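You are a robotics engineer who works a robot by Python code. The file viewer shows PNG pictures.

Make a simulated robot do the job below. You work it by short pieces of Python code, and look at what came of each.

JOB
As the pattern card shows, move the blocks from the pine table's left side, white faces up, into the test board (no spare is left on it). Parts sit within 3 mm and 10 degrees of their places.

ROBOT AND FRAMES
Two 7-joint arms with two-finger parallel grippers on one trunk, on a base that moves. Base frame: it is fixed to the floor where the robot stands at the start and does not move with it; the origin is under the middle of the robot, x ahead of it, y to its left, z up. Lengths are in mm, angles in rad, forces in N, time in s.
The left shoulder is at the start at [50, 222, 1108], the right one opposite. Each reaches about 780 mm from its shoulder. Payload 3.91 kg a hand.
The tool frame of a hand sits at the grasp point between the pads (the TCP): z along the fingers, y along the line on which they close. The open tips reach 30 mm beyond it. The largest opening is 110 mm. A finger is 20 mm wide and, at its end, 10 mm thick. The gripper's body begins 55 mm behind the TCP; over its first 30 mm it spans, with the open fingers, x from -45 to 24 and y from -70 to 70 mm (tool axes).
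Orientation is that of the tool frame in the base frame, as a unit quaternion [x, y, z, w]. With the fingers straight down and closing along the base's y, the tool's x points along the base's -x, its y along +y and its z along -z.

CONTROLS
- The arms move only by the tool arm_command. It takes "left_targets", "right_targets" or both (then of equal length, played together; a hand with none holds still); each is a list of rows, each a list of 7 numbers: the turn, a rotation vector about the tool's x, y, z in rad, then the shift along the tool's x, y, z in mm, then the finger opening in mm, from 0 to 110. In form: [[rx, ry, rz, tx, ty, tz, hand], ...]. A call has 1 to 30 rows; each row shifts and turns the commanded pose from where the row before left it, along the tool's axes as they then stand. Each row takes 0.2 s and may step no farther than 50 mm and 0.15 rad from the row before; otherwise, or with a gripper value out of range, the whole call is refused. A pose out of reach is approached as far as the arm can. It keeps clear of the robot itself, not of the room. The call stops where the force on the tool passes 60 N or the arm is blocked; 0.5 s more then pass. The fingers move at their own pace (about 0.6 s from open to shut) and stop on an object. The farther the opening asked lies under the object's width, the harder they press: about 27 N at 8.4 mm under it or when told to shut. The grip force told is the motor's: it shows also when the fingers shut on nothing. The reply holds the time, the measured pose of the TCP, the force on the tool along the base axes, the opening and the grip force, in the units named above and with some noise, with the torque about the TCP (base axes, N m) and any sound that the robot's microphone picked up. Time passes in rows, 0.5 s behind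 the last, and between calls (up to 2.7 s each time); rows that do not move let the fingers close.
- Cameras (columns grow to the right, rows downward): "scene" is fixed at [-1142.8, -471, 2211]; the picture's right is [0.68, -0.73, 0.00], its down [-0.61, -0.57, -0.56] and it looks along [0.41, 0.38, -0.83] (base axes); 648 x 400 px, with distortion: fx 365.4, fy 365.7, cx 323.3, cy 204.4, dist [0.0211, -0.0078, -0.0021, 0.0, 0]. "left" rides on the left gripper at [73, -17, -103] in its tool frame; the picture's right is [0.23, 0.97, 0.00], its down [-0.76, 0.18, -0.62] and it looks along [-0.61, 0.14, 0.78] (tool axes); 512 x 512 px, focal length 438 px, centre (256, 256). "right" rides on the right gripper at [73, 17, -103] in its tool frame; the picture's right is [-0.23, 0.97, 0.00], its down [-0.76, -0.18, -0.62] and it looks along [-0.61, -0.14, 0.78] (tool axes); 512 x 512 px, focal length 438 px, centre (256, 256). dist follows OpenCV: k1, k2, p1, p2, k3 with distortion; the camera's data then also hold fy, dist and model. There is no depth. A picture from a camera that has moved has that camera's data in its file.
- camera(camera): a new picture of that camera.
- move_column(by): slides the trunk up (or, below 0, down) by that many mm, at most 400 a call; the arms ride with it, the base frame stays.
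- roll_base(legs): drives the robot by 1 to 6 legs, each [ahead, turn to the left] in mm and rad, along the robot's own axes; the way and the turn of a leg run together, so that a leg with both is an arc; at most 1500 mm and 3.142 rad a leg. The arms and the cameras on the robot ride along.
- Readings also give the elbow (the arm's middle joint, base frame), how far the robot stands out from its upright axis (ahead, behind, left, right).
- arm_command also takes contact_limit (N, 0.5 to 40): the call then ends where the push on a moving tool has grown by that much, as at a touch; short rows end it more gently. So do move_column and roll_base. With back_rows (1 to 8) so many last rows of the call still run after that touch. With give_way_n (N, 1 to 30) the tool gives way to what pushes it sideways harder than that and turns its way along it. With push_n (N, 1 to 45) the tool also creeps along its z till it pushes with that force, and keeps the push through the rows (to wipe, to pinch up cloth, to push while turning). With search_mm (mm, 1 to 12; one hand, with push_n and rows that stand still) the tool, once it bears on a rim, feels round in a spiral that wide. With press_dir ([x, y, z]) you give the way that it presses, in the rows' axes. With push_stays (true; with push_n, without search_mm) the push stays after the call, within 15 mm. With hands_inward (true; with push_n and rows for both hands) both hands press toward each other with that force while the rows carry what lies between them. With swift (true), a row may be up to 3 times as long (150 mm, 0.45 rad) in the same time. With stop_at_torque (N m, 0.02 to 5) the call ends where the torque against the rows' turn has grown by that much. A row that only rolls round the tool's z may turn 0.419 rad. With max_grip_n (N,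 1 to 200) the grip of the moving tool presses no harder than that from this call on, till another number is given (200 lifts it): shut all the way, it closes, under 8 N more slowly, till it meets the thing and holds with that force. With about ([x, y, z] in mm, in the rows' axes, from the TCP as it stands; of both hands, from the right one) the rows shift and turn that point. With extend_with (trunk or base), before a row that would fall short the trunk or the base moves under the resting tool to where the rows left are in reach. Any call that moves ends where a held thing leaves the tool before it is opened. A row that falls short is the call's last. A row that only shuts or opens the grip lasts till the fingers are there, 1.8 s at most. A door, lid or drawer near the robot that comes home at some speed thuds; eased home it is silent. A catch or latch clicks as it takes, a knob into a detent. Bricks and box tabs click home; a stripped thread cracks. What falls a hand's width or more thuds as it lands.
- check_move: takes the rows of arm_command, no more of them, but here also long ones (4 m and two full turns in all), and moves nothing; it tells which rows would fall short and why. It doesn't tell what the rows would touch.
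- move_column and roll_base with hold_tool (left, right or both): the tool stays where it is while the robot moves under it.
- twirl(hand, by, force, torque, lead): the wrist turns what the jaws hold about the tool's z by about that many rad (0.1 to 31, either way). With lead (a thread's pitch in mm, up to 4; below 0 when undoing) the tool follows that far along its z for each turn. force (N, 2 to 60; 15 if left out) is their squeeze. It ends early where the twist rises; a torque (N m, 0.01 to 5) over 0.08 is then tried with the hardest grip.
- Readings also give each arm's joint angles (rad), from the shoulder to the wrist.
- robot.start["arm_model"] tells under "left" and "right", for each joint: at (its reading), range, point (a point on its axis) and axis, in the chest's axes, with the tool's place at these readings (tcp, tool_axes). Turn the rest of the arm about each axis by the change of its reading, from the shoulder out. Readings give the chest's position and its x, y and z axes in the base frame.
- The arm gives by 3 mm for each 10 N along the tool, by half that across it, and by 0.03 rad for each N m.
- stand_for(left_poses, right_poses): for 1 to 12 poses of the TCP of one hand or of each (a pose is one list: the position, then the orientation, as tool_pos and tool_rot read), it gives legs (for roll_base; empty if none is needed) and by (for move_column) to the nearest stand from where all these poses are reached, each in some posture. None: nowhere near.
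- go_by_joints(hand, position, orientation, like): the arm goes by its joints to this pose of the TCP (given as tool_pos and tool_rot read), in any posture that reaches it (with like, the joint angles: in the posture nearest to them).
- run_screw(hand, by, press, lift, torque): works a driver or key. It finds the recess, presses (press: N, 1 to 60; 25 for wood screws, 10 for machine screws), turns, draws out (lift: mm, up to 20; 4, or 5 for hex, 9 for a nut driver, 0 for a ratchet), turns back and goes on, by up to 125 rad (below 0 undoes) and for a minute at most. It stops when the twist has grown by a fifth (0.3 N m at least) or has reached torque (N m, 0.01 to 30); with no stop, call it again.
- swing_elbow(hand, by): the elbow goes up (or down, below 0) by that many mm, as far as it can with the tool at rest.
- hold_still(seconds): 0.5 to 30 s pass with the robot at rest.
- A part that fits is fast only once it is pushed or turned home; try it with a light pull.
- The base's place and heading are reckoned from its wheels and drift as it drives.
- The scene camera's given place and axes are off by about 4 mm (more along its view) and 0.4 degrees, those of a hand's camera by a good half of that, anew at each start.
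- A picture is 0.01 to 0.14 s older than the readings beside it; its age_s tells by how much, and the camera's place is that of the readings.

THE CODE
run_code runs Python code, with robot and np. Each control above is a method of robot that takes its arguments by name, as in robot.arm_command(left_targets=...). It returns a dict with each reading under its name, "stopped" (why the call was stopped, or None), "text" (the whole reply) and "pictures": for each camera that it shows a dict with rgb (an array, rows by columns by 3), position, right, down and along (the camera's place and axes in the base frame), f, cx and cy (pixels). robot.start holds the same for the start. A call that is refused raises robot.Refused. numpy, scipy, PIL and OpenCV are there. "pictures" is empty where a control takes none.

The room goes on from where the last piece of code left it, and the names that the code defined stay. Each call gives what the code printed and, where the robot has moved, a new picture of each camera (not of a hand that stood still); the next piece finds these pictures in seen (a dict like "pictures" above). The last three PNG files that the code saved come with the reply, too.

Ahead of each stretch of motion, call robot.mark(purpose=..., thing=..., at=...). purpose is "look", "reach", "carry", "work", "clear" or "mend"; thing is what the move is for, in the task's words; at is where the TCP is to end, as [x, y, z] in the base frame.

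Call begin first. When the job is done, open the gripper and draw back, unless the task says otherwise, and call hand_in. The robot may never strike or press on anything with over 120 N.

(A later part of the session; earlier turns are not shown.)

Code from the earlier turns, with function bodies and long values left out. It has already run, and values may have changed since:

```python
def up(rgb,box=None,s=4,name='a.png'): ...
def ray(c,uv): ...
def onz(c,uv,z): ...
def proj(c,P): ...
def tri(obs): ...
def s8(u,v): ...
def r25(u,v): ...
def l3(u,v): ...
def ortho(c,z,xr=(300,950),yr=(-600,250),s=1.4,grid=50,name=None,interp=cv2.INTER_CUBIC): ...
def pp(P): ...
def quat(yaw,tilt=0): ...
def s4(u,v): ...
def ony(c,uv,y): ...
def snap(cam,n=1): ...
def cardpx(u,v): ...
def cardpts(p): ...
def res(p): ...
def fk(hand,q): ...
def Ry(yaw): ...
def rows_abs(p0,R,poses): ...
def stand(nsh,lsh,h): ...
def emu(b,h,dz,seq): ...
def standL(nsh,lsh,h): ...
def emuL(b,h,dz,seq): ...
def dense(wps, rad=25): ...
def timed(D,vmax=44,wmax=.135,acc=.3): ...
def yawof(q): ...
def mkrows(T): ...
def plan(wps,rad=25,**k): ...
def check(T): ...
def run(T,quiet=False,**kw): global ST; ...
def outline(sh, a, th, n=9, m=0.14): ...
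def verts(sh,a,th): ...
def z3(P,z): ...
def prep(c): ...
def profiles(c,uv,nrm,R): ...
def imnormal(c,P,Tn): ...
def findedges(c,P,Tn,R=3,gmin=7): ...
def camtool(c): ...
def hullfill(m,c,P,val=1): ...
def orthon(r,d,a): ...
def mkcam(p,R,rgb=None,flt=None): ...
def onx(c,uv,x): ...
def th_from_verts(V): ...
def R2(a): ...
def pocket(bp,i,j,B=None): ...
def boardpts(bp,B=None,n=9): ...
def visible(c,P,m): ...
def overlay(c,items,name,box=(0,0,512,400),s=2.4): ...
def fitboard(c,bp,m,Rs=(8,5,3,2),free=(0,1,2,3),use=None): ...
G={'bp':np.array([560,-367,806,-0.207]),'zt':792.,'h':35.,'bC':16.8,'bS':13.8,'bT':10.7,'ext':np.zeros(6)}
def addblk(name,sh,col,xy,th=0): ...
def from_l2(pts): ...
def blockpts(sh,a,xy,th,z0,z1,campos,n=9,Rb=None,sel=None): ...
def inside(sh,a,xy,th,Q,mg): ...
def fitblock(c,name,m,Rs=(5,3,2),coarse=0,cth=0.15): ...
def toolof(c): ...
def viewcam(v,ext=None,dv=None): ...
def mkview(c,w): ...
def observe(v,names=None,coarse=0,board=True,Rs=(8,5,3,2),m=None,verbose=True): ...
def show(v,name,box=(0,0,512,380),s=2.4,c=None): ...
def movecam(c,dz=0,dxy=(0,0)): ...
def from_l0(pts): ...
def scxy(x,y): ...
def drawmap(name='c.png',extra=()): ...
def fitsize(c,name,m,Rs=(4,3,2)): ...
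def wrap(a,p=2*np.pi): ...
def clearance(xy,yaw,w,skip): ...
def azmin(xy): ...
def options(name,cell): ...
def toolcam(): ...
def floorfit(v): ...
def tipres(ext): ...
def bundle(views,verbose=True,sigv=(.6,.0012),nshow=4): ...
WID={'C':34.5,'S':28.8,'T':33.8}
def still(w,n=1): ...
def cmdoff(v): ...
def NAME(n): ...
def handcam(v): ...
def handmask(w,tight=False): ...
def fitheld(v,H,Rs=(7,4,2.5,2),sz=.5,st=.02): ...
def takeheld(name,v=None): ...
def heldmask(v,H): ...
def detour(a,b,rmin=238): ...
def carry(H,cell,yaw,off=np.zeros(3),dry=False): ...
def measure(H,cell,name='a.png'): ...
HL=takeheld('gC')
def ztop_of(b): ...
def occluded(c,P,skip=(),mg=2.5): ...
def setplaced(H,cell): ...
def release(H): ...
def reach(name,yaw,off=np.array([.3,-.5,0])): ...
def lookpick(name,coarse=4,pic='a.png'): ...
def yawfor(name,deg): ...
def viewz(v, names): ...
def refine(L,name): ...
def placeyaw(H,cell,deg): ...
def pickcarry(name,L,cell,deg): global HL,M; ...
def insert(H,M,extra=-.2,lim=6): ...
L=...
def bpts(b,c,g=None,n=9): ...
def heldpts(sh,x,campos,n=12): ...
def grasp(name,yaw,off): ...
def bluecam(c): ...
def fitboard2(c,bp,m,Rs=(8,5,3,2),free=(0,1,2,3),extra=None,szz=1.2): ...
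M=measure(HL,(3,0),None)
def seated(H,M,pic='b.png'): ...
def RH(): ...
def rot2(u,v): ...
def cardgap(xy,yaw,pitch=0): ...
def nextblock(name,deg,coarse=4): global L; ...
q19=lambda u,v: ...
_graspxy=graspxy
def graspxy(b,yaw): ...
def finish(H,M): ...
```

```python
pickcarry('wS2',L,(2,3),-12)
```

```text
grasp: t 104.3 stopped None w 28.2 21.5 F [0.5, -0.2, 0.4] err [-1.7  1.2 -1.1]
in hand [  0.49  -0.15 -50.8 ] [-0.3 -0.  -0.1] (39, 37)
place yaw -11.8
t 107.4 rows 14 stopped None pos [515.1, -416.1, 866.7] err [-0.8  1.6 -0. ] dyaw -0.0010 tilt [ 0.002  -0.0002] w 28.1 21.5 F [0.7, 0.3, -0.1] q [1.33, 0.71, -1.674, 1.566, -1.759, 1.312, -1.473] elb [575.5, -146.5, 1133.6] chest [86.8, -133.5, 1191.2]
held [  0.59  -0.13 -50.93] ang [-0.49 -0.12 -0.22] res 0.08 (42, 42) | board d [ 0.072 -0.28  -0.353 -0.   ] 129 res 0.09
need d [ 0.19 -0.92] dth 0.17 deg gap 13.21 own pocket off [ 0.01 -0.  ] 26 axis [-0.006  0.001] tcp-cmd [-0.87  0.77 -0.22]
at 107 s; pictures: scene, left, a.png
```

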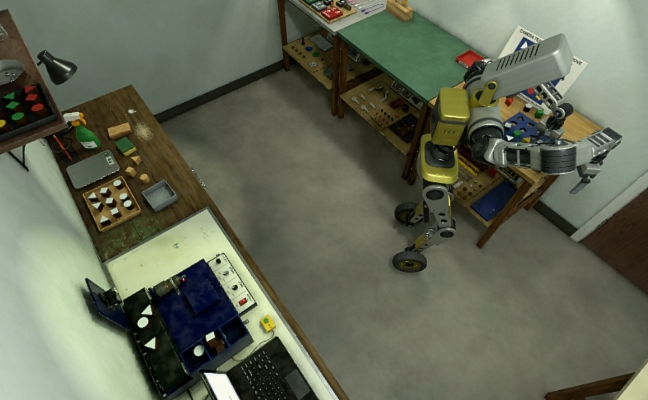

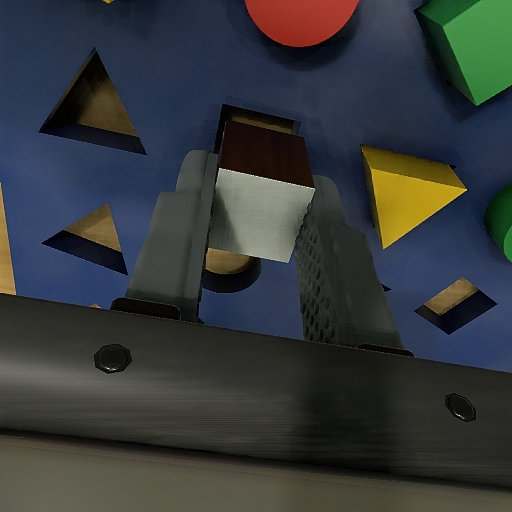

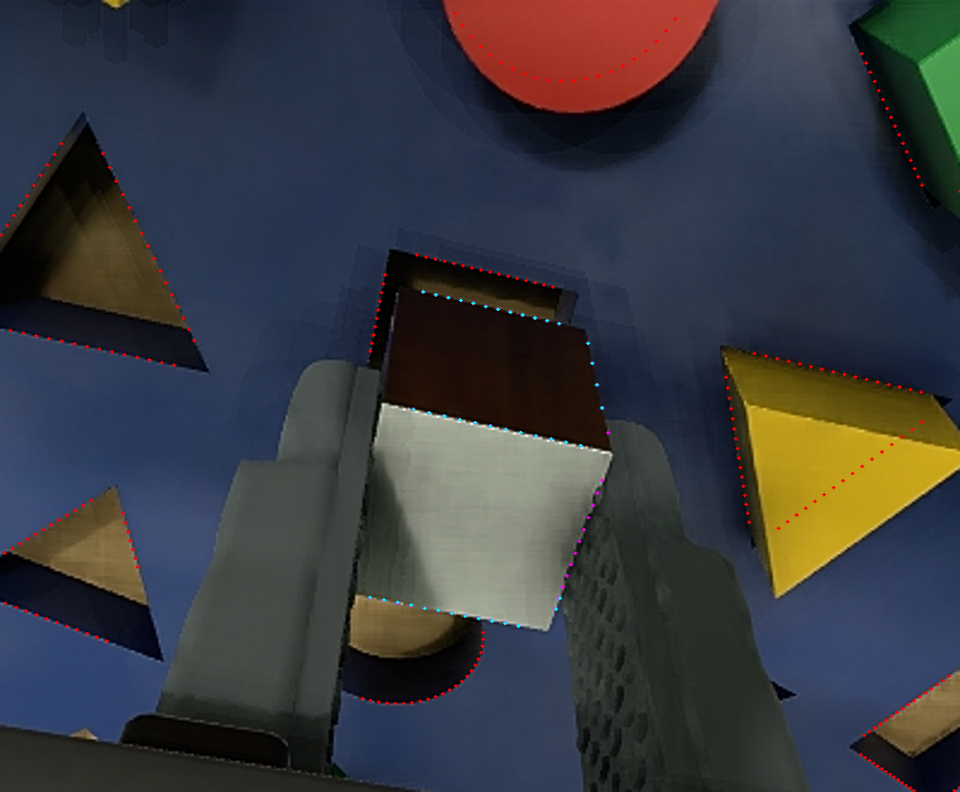

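```python
if finish(HL,M): nextblock('wT4',-26)
```

```text
insert: t 109.1 stopped None z 840.3 rim 853.5 floor 839.2 F [-0.1, 0.2, 2.6] w 28.1
seated: depth 13.4 off [0.42 0.13] slip px 0.13 n 86
released: w 37.1 None [-0.8, -0.5, -0.1]
t 113.4 rows 15 stopped None pos [653.1, 26.0, 860.9] err [-1.8  1.5 -0.1] dyaw 0.0002 tilt [-0.0009 -0.0039] w 47.2 0.0 F [0.5, 0.0, -0.7] q [1.283, 1.983, -1.913, 1.827, -1.609, 0.953, -2.772] elb [478.4, 185.1, 1214.6] chest [89.0, -133.8, 1194.3]
wT4 d[ 0.6  1.5 -0.1] 31/39; wT3 d[-0.   0.2 -0.3] 28/29; rS d[-0.6 -0.5 -0.6] 39/39; wC2 d[0.6 0.6 0. ] 31/35
dyaw -0.2 off [-0.7  1.9 -1.7] clear (18.04993512997172, 'wC2') card 205
view dz 1.02 off [-0.7  1.9 -0.7]
ok True
at 113 s; pictures: scene, left, b.png, a.png
```

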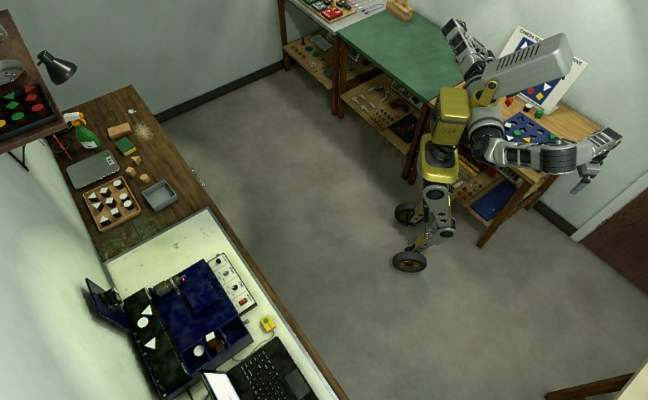

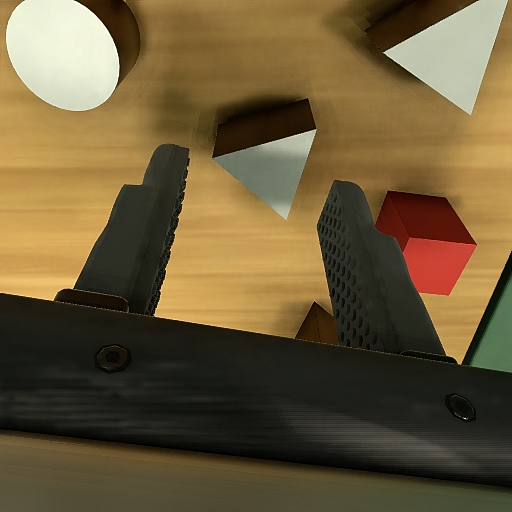

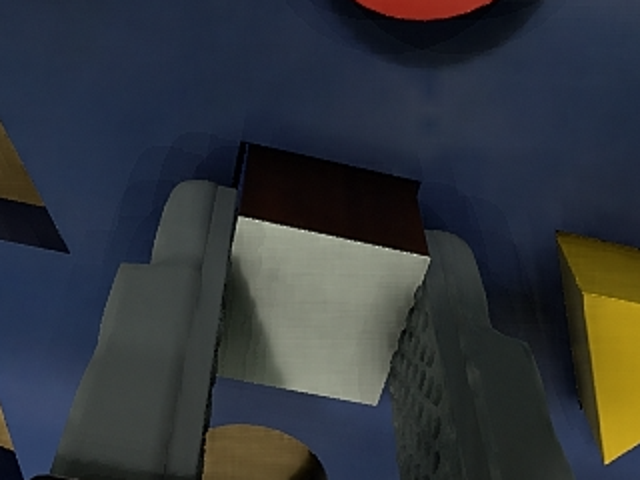

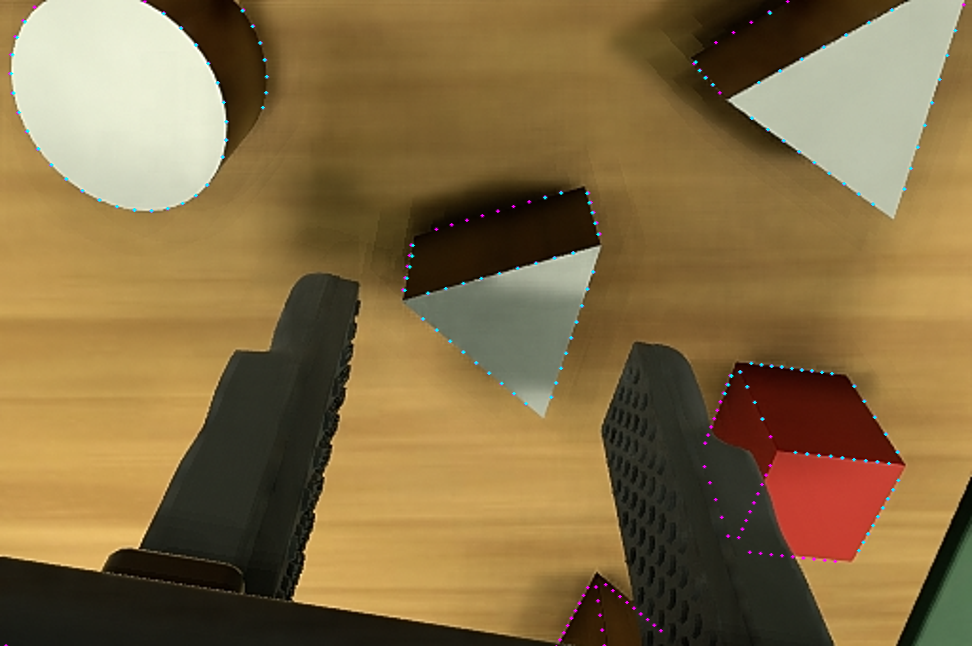

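```python
OFFB=np.array([-.7,.7,-.3])
pickcarry('wT4',L,(2,4),18)
```

```text
grasp: t 115.4 stopped None w 33.0 21.0 F [-0.2, 0.0, 0.3] err [-0.9  1.4 -1.2]
in hand [  0.13   5.76 -48.6 ] [-0.   0.1 -0.2] (35, 35)
place yaw 17.8
t 119.1 rows 17 stopped None pos [504.2, -483.6, 864.4] err [-1.   1.  -0.2] dyaw -0.0005 tilt [-0.0017 -0.0023] w 33.0 21.4 F [-0.2, 0.4, -0.2] q [1.311, 0.48, -1.616, 1.262, -1.742, 1.342, -1.04] elb [547.7, -206.7, 1120.3] chest [88.3, -133.2, 1191.5]
held [  0.12   5.74 -48.54] ang [-0.08  0.17 -0.27] res 0.05 (43, 43) | board d [ 0.448  0.364 -0.329  0.   ] 70 res 0.09
need d [-0.39 -0.13] dth 0.08 deg gap 12.35 own pocket off [-0.01 -0.02] 16 axis [-0.002 -0.004] tcp-cmd [ 0.23  1.23 -1.34]
at 119 s; pictures: scene, left, a.png
```

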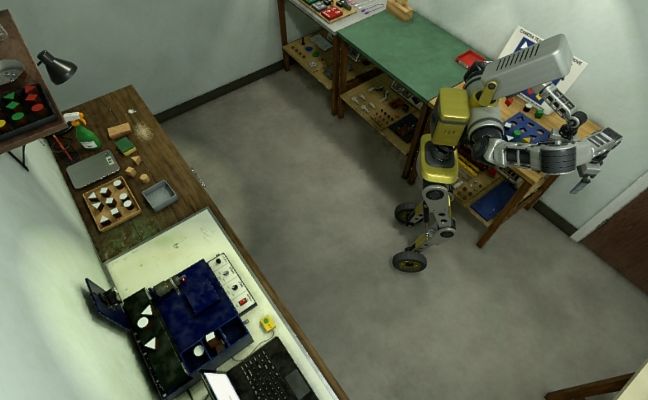

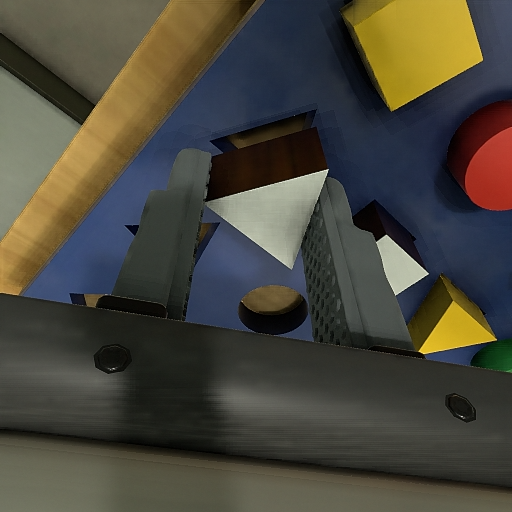

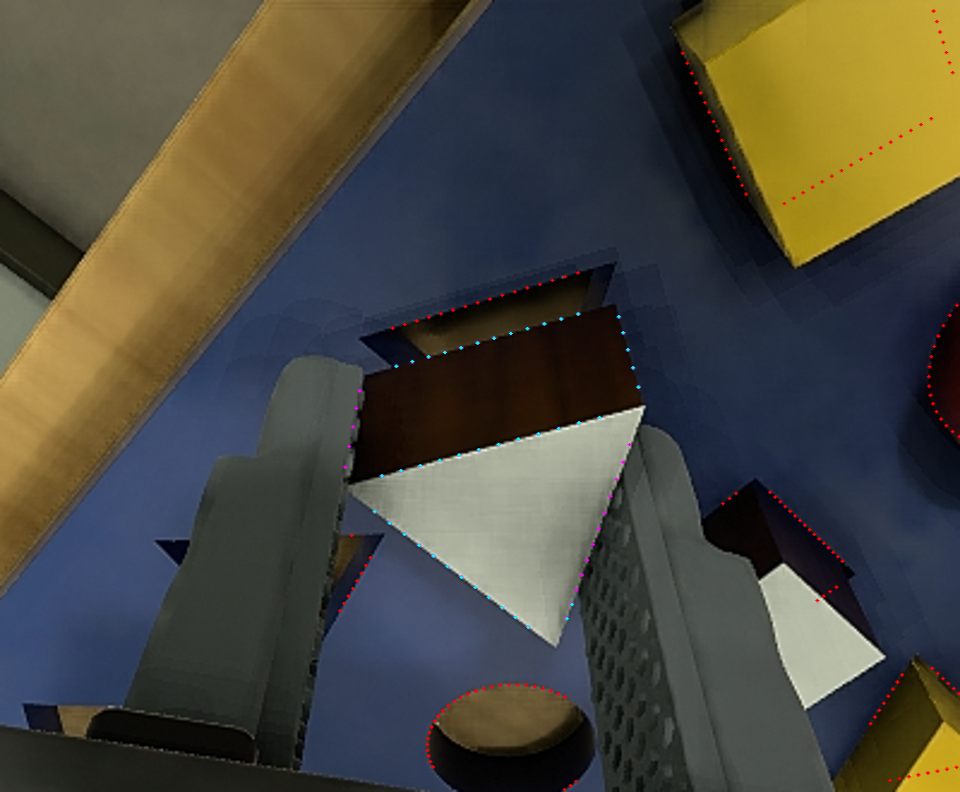

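```python
if finish(HL,M): nextblock('wT3',47)
```

```text
insert: t 120.9 stopped None z 837.3 rim 852.3 floor 838.0 F [0.2, -0.4, 0.0] w 33.0
seated: depth 13.7 off [-0.96 -0.27] slip px 0.10 n 34
released: w 42.0 None [-0.2, 0.2, -0.2]
t 125.7 rows 18 stopped None pos [625.0, 100.8, 860.2] err [-1.8  1.5 -0.8] dyaw -0.0032 tilt [-0.0003 -0.0045] w 47.6 0.1 F [0.4, -0.3, 0.7] q [1.251, 2.18, -1.969, 1.848, -1.559, 0.887, -1.717] elb [430.0, 216.1, 1232.2] chest [89.3, -133.6, 1191.0]
wT3 d[-0.6  1.1 -0. ] 45/45; rT2 d[ 0.5  1.4 -0.1] 32/32; rS d[-0.3  1.5  0.5] 34/34
dyaw 0.1 off [-2.1  1.6  0. ] clear (27.95779860964596, 'rT2') card 227
view dz -0.24 off [-2.1  1.6 -0.2]
ok True
at 126 s; pictures: scene, left, b.png, a.png
```

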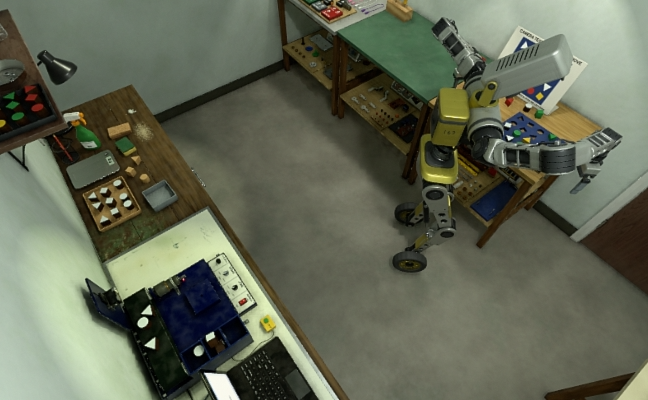

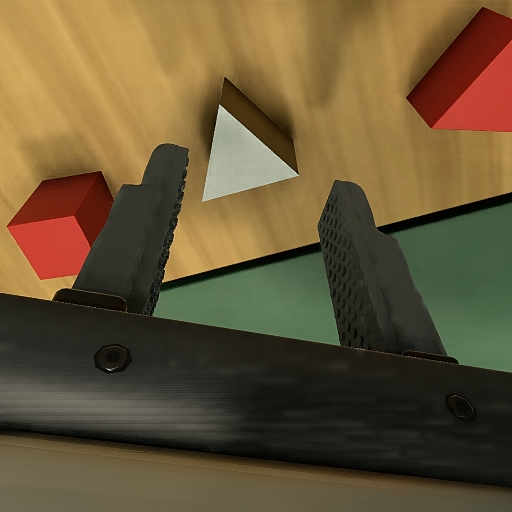

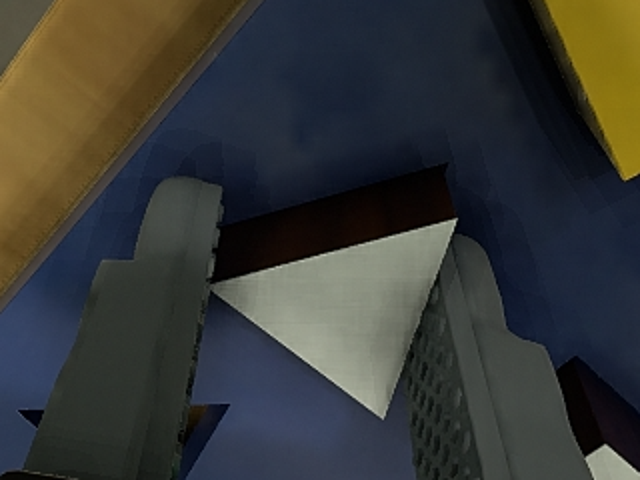

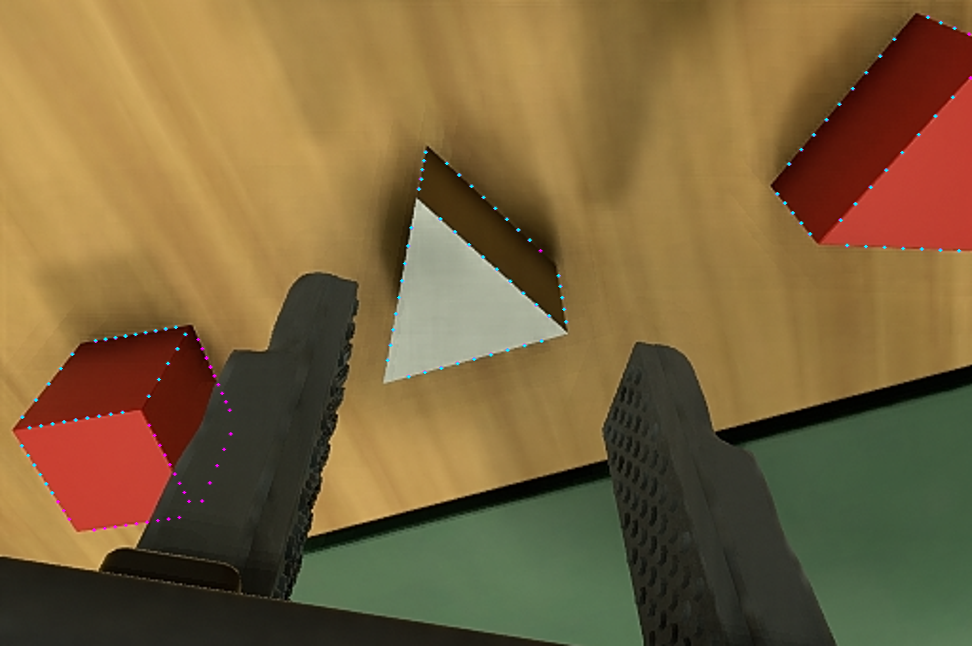

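```python
DRIFT=np.array([.1,-.1])
pickcarry('wT3',L,(1,2),-2)
```

```text
grasp: t 127.7 stopped None w 33.2 21.5 F [-0.1, 0.5, 0.0] err [-2.2  2.2 -0.2]
in hand [ -0.65  -5.38 -48.37] [-0.1 -0.4 -0.1] (36, 36)
place yaw -1.9
t 131.2 rows 16 stopped None pos [589.4, -365.0, 862.7] err [-1.6  0.4 -1.7] dyaw 0.0049 tilt [-0.0001 -0.006 ] w 33.2 21.4 F [-0.2, 0.5, 0.1] q [1.269, 0.913, -1.593, 1.55, -1.754, 1.302, -1.522] elb [590.6, -85.4, 1128.2] chest [88.0, -133.4, 1190.4]
held [ -0.76  -5.51 -48.34] ang [-0.15 -0.78  0.03] res 0.04 (39, 39) | board d [-0.695 -0.994  0.007 -0.   ] 137 res 0.10
need d [0.2  0.21] dth -0.19 deg gap 13.41 own pocket off [-0.03  0.02] 16 axis [0.001 0.018] tcp-cmd [-1.52 -0.17  0.06]
at 131 s; pictures: scene, left, a.png
```

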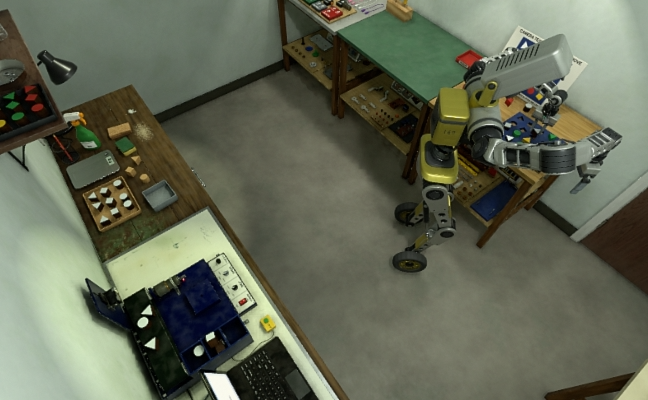

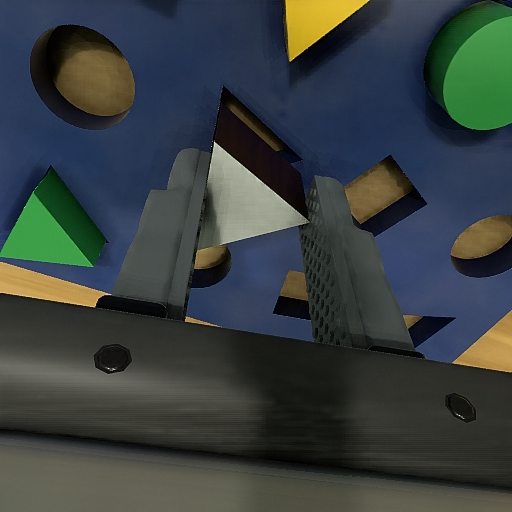

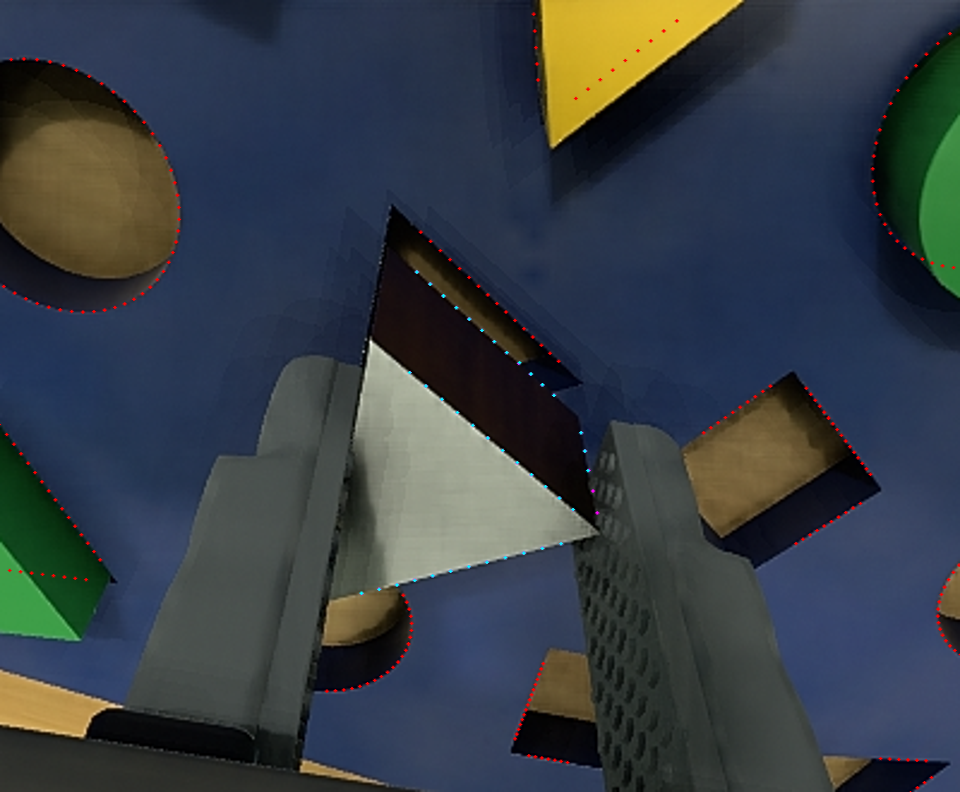

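```python
M['d']=M['d']-M['ax'][:2]*7
if finish(HL,M): nextblock('wS3',-23)
```

```text
insert: t 132.9 stopped None z 835.5 rim 851.0 floor 836.7 F [0.2, 0.3, 0.9] w 33.2
seated: depth 14.0 off [-0.41  0.14] slip px 0.11 n 96
released: w 42.2 None [-0.5, -0.4, 0.5]
t 136.3 rows 12 stopped None pos [542.7, -58.1, 860.1] err [-1.9  1.2 -0.9] dyaw 0.0021 tilt [-0.002   0.0004] w 42.2 0.2 F [0.1, 0.5, -0.2] q [1.15, 1.913, -1.871, 2.283, -1.96, 0.962, -2.086] elb [497.2, 171.5, 1220.3] chest [88.9, -135.3, 1192.4]
wS3 d[0.1 1.3 0.2] 41/41
dyaw 0.2 off [-3.   2.6 -0.2] clear (21.30632092397332, 'wC2') card 300
view dz -0.40 off [-3.   2.6 -0.7]
ok True
at 136 s; pictures: scene, left, b.png, a.png
```

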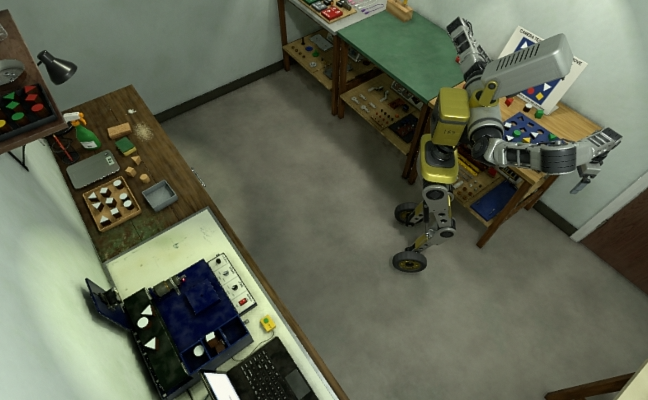

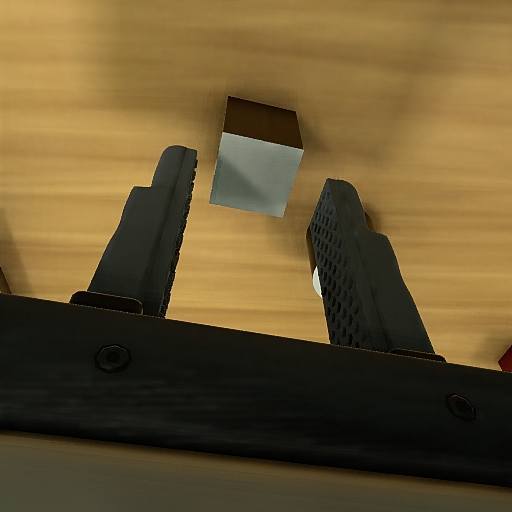

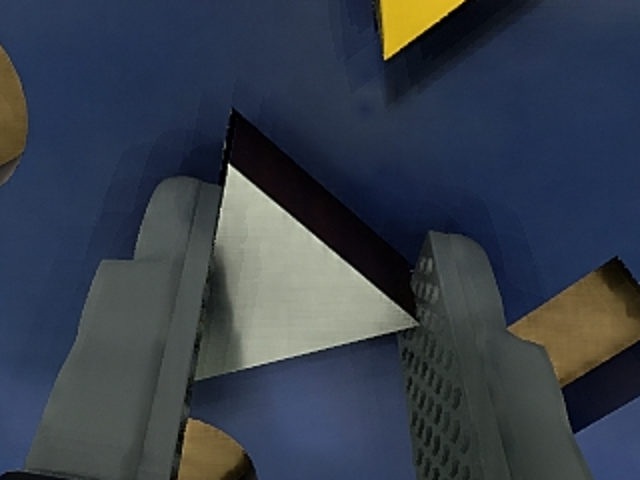

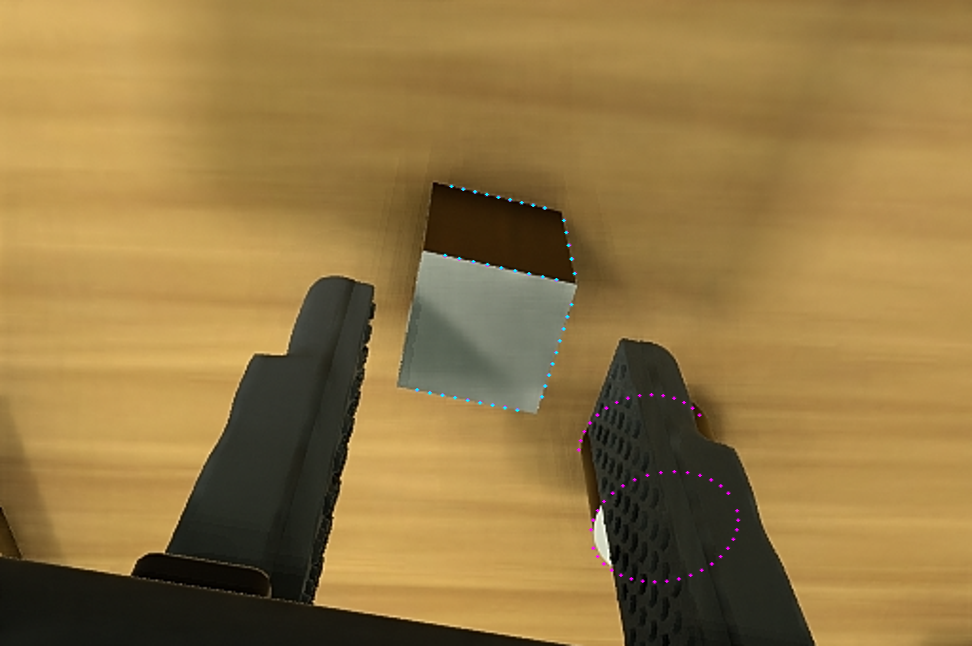

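```python
pickcarry('wS3',L,(1,1),-37)
```

```text
grasp: t 138.1 stopped None w 28.0 21.7 F [-0.9, 0.0, -0.2] err [-0.7  1.5 -1.6]
in hand [ -0.95  -0.03 -49.14] [ 0.1  0.1 -0.2] (41, 40)
place yaw -37.2
t 140.7 rows 11 stopped None pos [602.9, -310.2, 863.6] err [-1.   0.5 -1.6] dyaw 0.0035 tilt [0. 0.] w 28.0 21.1 F [0.0, -0.9, 0.1] q [1.269, 1.089, -1.628, 1.688, -1.754, 1.267, -2.173] elb [595.8, -35.5, 1141.8] chest [88.8, -133.9, 1189.9]
held [ -1.02  -0.09 -48.93] ang [-0.04 -0.18 -0.25] res 0.09 (40, 40) | board d [ 0.333 -1.275  0.004  0.002] 103 res 0.09
need d [ 0.42 -0.48] dth 0.08 deg gap 12.58 own pocket off [ 0.01 -0.01] 16 axis [-0.002  0.006] tcp-cmd [-0.8   0.05 -0.92]
at 141 s; pictures: scene, left, a.png
```

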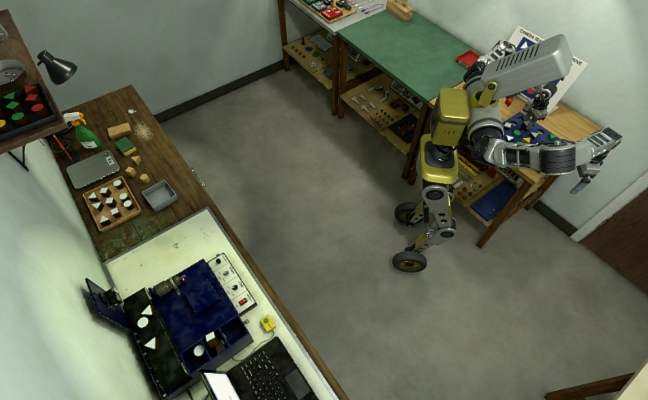

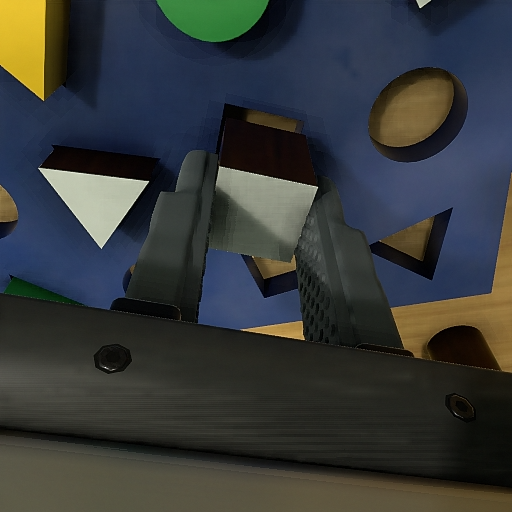

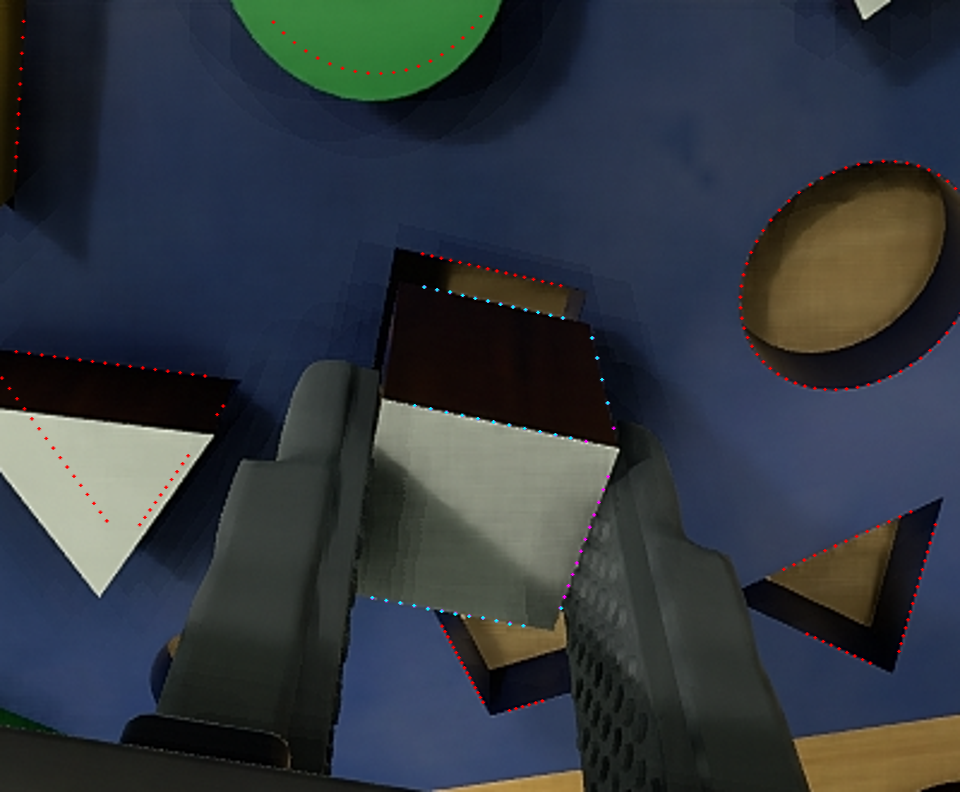

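```python
if finish(HL,M): nextblock('wC1',-15)
```

```text
insert: t 142.4 stopped None z 836.6 rim 852.6 floor 838.3 F [0.7, 0.1, 0.1] w 28.0
seated: depth 13.7 off [-0.4   0.39] slip px 0.30 n 83
released: w 36.9 None [0.3, 0.5, -0.6]
t 145.3 rows 9 stopped None pos [785.6, -251.9, 858.8] err [-1.   1.  -2.2] dyaw 0.0012 tilt [0.0022 0.0017] w 47.8 0.1 F [-0.4, -0.2, -0.2] q [1.227, 1.026, -1.518, 0.927, -1.569, 1.271, -2.522] elb [592.0, -51.2, 1134.2] chest [88.7, -133.9, 1189.9]
wC1 d[1.  0.1 0. ] 44/45; rT1 d[ 1.  -0.6  0.2] 20/20; gS2 d[ 1.8 -0.  -0.1] 39/39; yC2 d[1.3 0.7 0. ] 22/22
dyaw 0.0 off [-0.2  0.6 -0.7] clear (13.114568584781406, 'gS2') card 31
view dz -0.92 off [-0.2  0.6 -1.6]
ok True
at 145 s; pictures: scene, left, b.png, a.png
```

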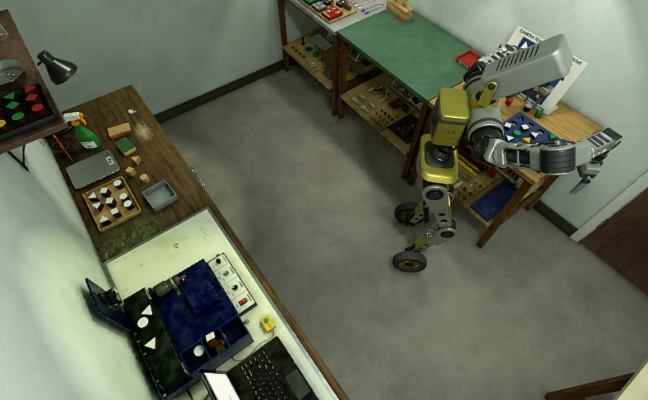

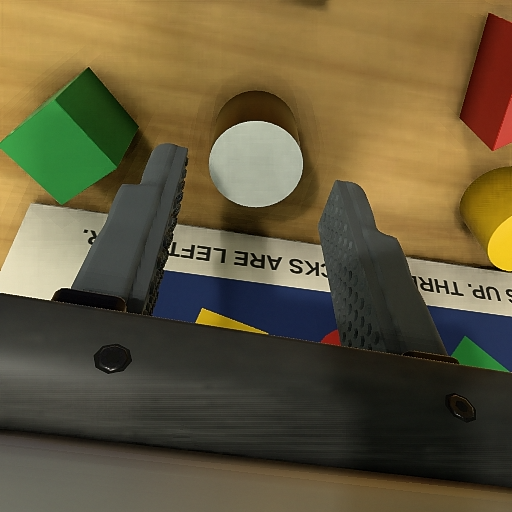

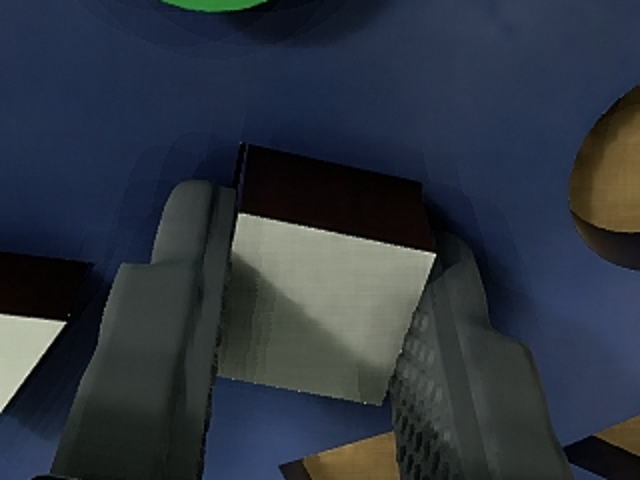

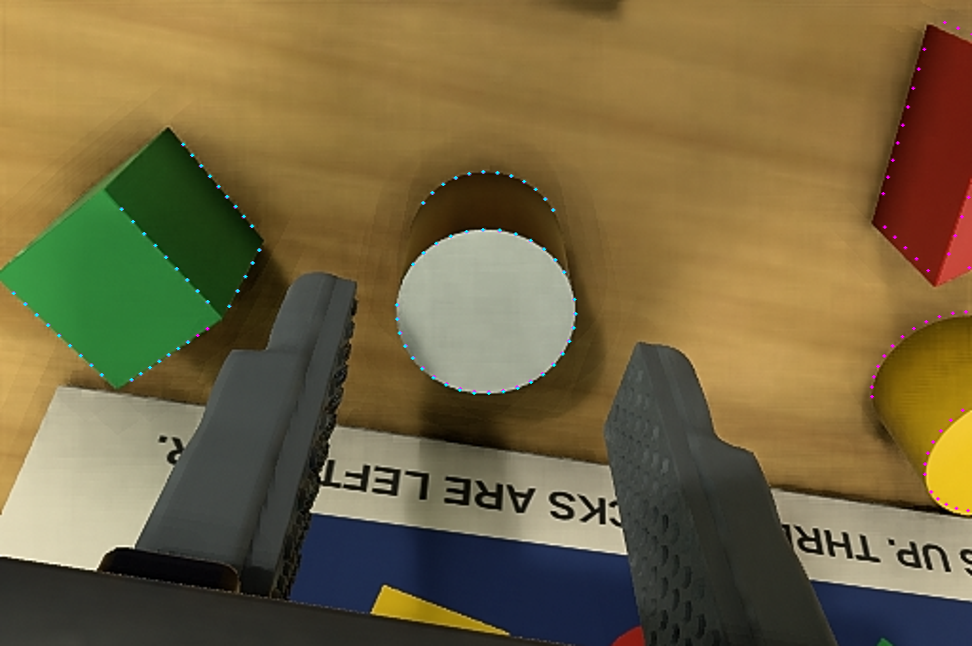

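```python
DRIFT=np.array([0.,0.])
pickcarry('wC1',L,(1,3),-15)
```

```text
grasp: t 147.2 stopped None w 33.5 21.1 F [-0.2, 0.8, 0.3] err [-2.   0.8 -1.3]
in hand [  0.11   0.2  -48.59] [ 0.  -0.  -0.1] (52, 52)
place yaw -15.0
t 149.8 rows 11 stopped None pos [575.4, -431.5, 862.6] err [-1.6  0.  -2. ] dyaw 0.0032 tilt [ 0.002  -0.0003] w 33.5 21.4 F [-0.7, 0.7, -1.7] q [1.314, 0.686, -1.62, 1.323, -1.717, 1.319, -1.758] elb [574.7, -151.6, 1125.6] chest [88.9, -134.1, 1190.1]
held [  0.08   0.15 -48.55] ang [ 0.   -0.1  -0.13] res 0.05 (52, 52) | board d [-1.033 -0.657 -0.257 -0.001] 127 res 0.09
need d [0.77 0.21] dth 0.00 deg gap 12.29 own pocket off [-0.01 -0.05] 26 axis [-0.003  0.001] tcp-cmd [-2.56 -0.18 -1.31]
at 150 s; pictures: scene, left, a.png
```

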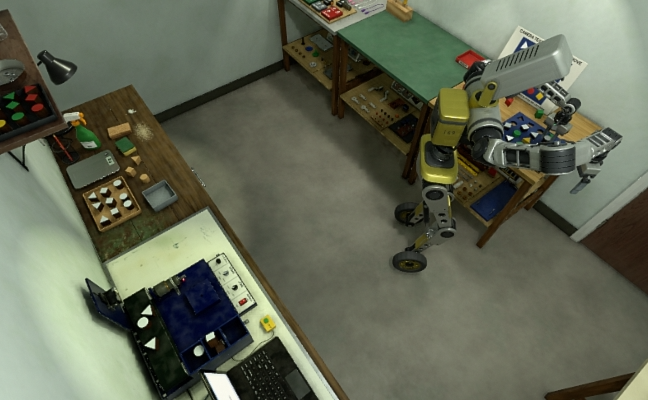

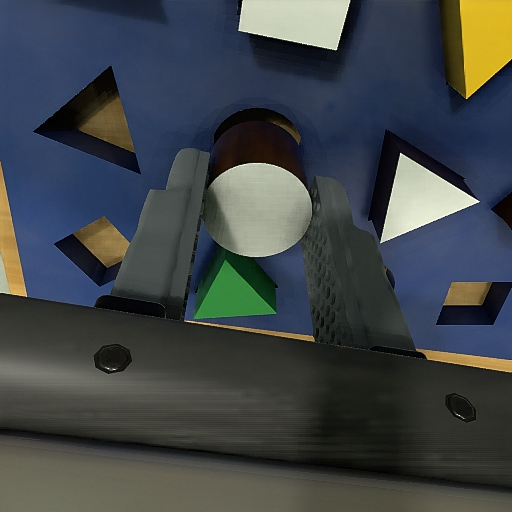

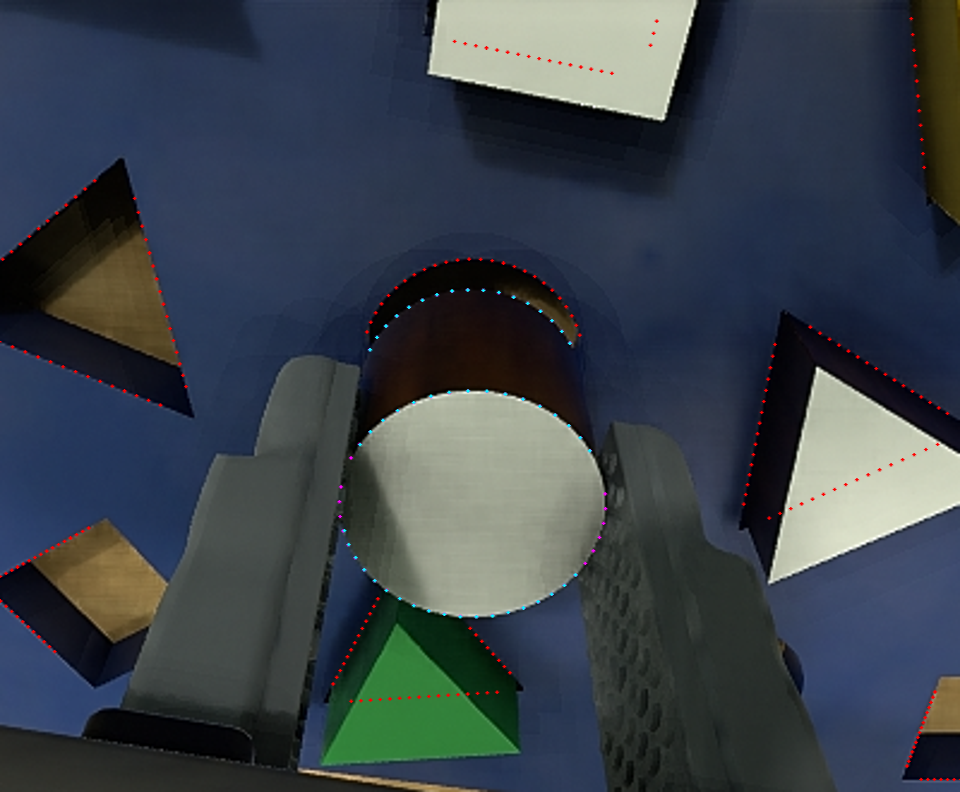

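```python
options('rT1',(1,4))
if finish(HL,M): nextblock('rT1',-1)
```

```text
rT1 [ 763. -155.] -> (1, 4) [ 563. -491.] min yaw -36 / -75
  pick   -1 clear 33.9 yC2 card  67 place [-57.  63.]
  pick   59 clear 17.0 yC2 card  37 place [3.]
insert: t 151.6 stopped None z 837.2 rim 852.3 floor 838.0 F [0.5, -1.4, 0.8] w 33.5
seated: depth 13.6 off [0.41 0.23] slip px 0.15 n 71
released: w 42.4 None [0.4, 0.2, 0.2]
t 155.1 rows 12 stopped None pos [762.0, -148.0, 859.1] err [-2.1  1.3 -1.9] dyaw -0.0010 tilt [-0.002 -0.002] w 47.7 0.0 F [-0.2, 0.7, 0.6] q [1.166, 1.375, -1.56, 1.293, -1.536, 1.175, -2.271] elb [578.4, 46.6, 1162.4] chest [88.8, -134.1, 1190.1]
rT1 d[ 0.2 -1.1  0.2] 44/44; yC2 d[0.4 0.1 0. ] 47/47
dyaw 0.4 off [-1.1  0.2 -0.8] clear (33.89592135497086, 'yC2') card 66
view dz -0.45 off [-1.1  0.2 -1.2]
ok True
at 155 s; pictures: scene, left, b.png, a.png
```

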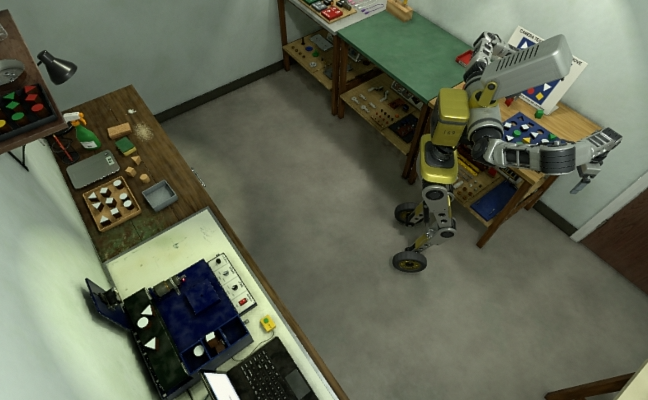

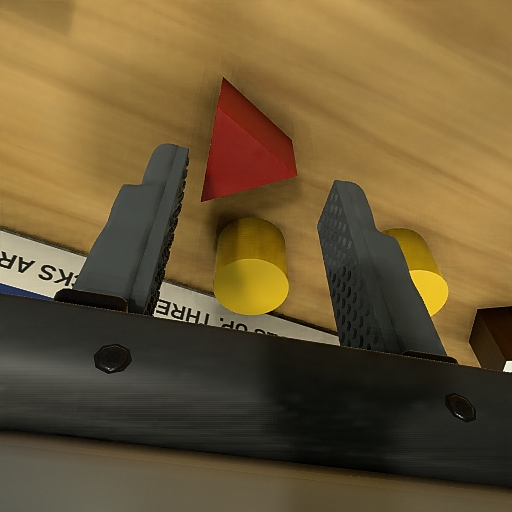

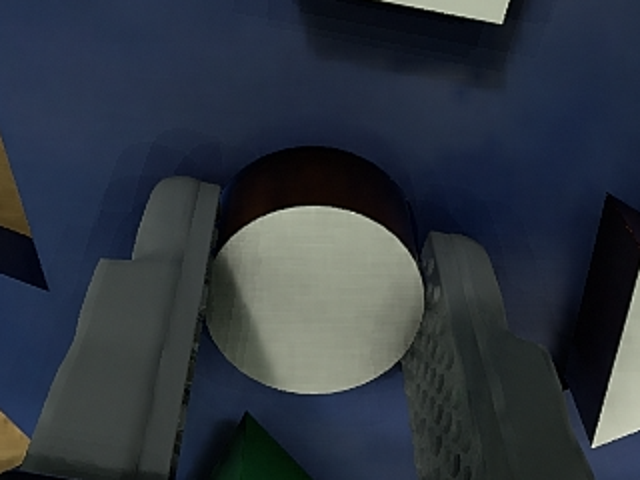

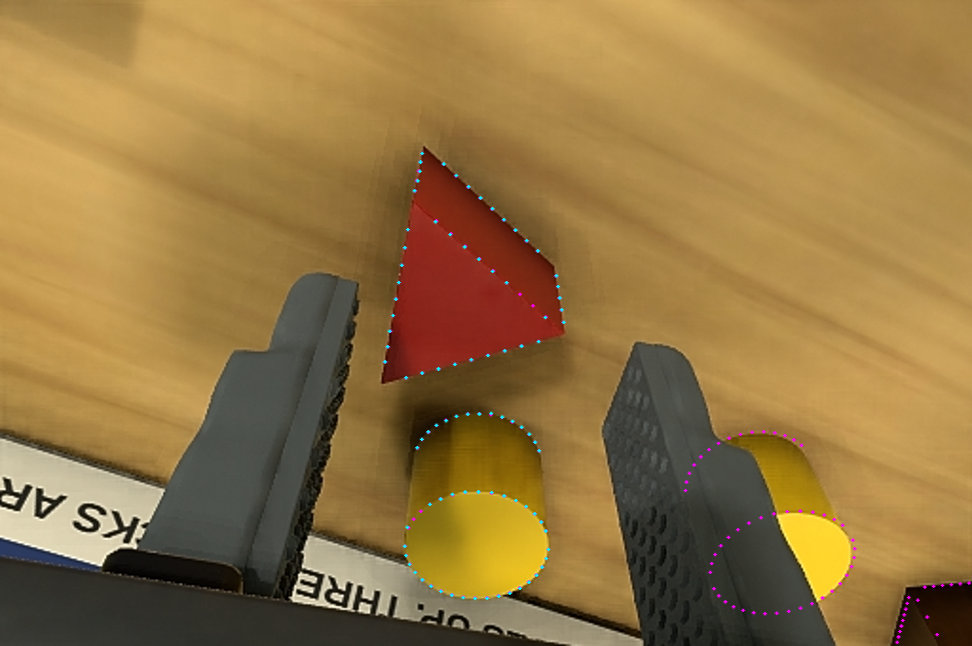

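```python
def placeroom(name,cell,deg):
    pc,pth=pocket(G['bp'],*cell); b={'sh':name[1],'xy':pc,'th':pth}; y=np.radians(deg)
    return clearance(_graspxy(b,y),y,WID[name[1]]+8,(name,))
for a in(('rT1',(1,4),63),('rT1',(1,4),-57),('rS',(0,1),-2),('yC1',(1,0),-5),('wC2',(0,2),0),('wC2',(0,2),25),('wT2',(0,0),-22),('wS1',(0,4),28)): print(a,placeroom(*a))
if placeroom('rT1',(1,4),63)[0]>4: pickcarry('rT1',L,(1,4),63)
```

```text
('rT1', (1, 4), 63) (11.412518879791387, 'wT4')
('rT1', (1, 4), -57) (17.037607839677932, 'wC1')
('rS', (0, 1), -2) (31.23629212460864, 'wS3')
('yC1', (1, 0), -5) (9.189425015634564, 'wS3')
('wC2', (0, 2), 0) (7.840128211882104, 'gT')
('wC2', (0, 2), 25) (10.033316353553872, 'gT')
('wT2', (0, 0), -22) (32.741248536089046, 'wS3')
('wS1', (0, 4), 28) (23.31122527964195, 'gT')
grasp: t 157.0 stopped None w 33.1 21.7 F [0.7, 0.8, 0.7] err [-2.2  0.6 -2.5]
in hand [ -0.49  -5.47 -48.45] [0.3 0.1 0.3] (39, 37)
place yaw 62.9
t 160.2 rows 14 stopped None pos [558.4, -489.8, 861.7] err [-1.1 -0.7 -2.8] dyaw -0.0034 tilt [-0.0041 -0.0048] w 33.1 21.7 F [-0.4, -0.1, 0.0] q [1.29, 0.471, -1.553, 1.061, -1.735, 1.349, -0.457] elb [542.2, -206.8, 1118.1] chest [88.2, -132.9, 1192.8]
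held [ -0.66  -5.58 -48.39] ang [ 0.22 -0.34  0.73] res 0.16 (37, 35) | board d [-0.427  0.505  0.635  0.002] 88 res 0.09
need d [0.39 0.75] dth 0.33 deg gap 11.98 own pocket off [-0.05 -0.03] 16 axis [0.003 0.016] tcp-cmd [-1.14  0.76 -0.74]
at 160 s; pictures: scene, left, a.png
```

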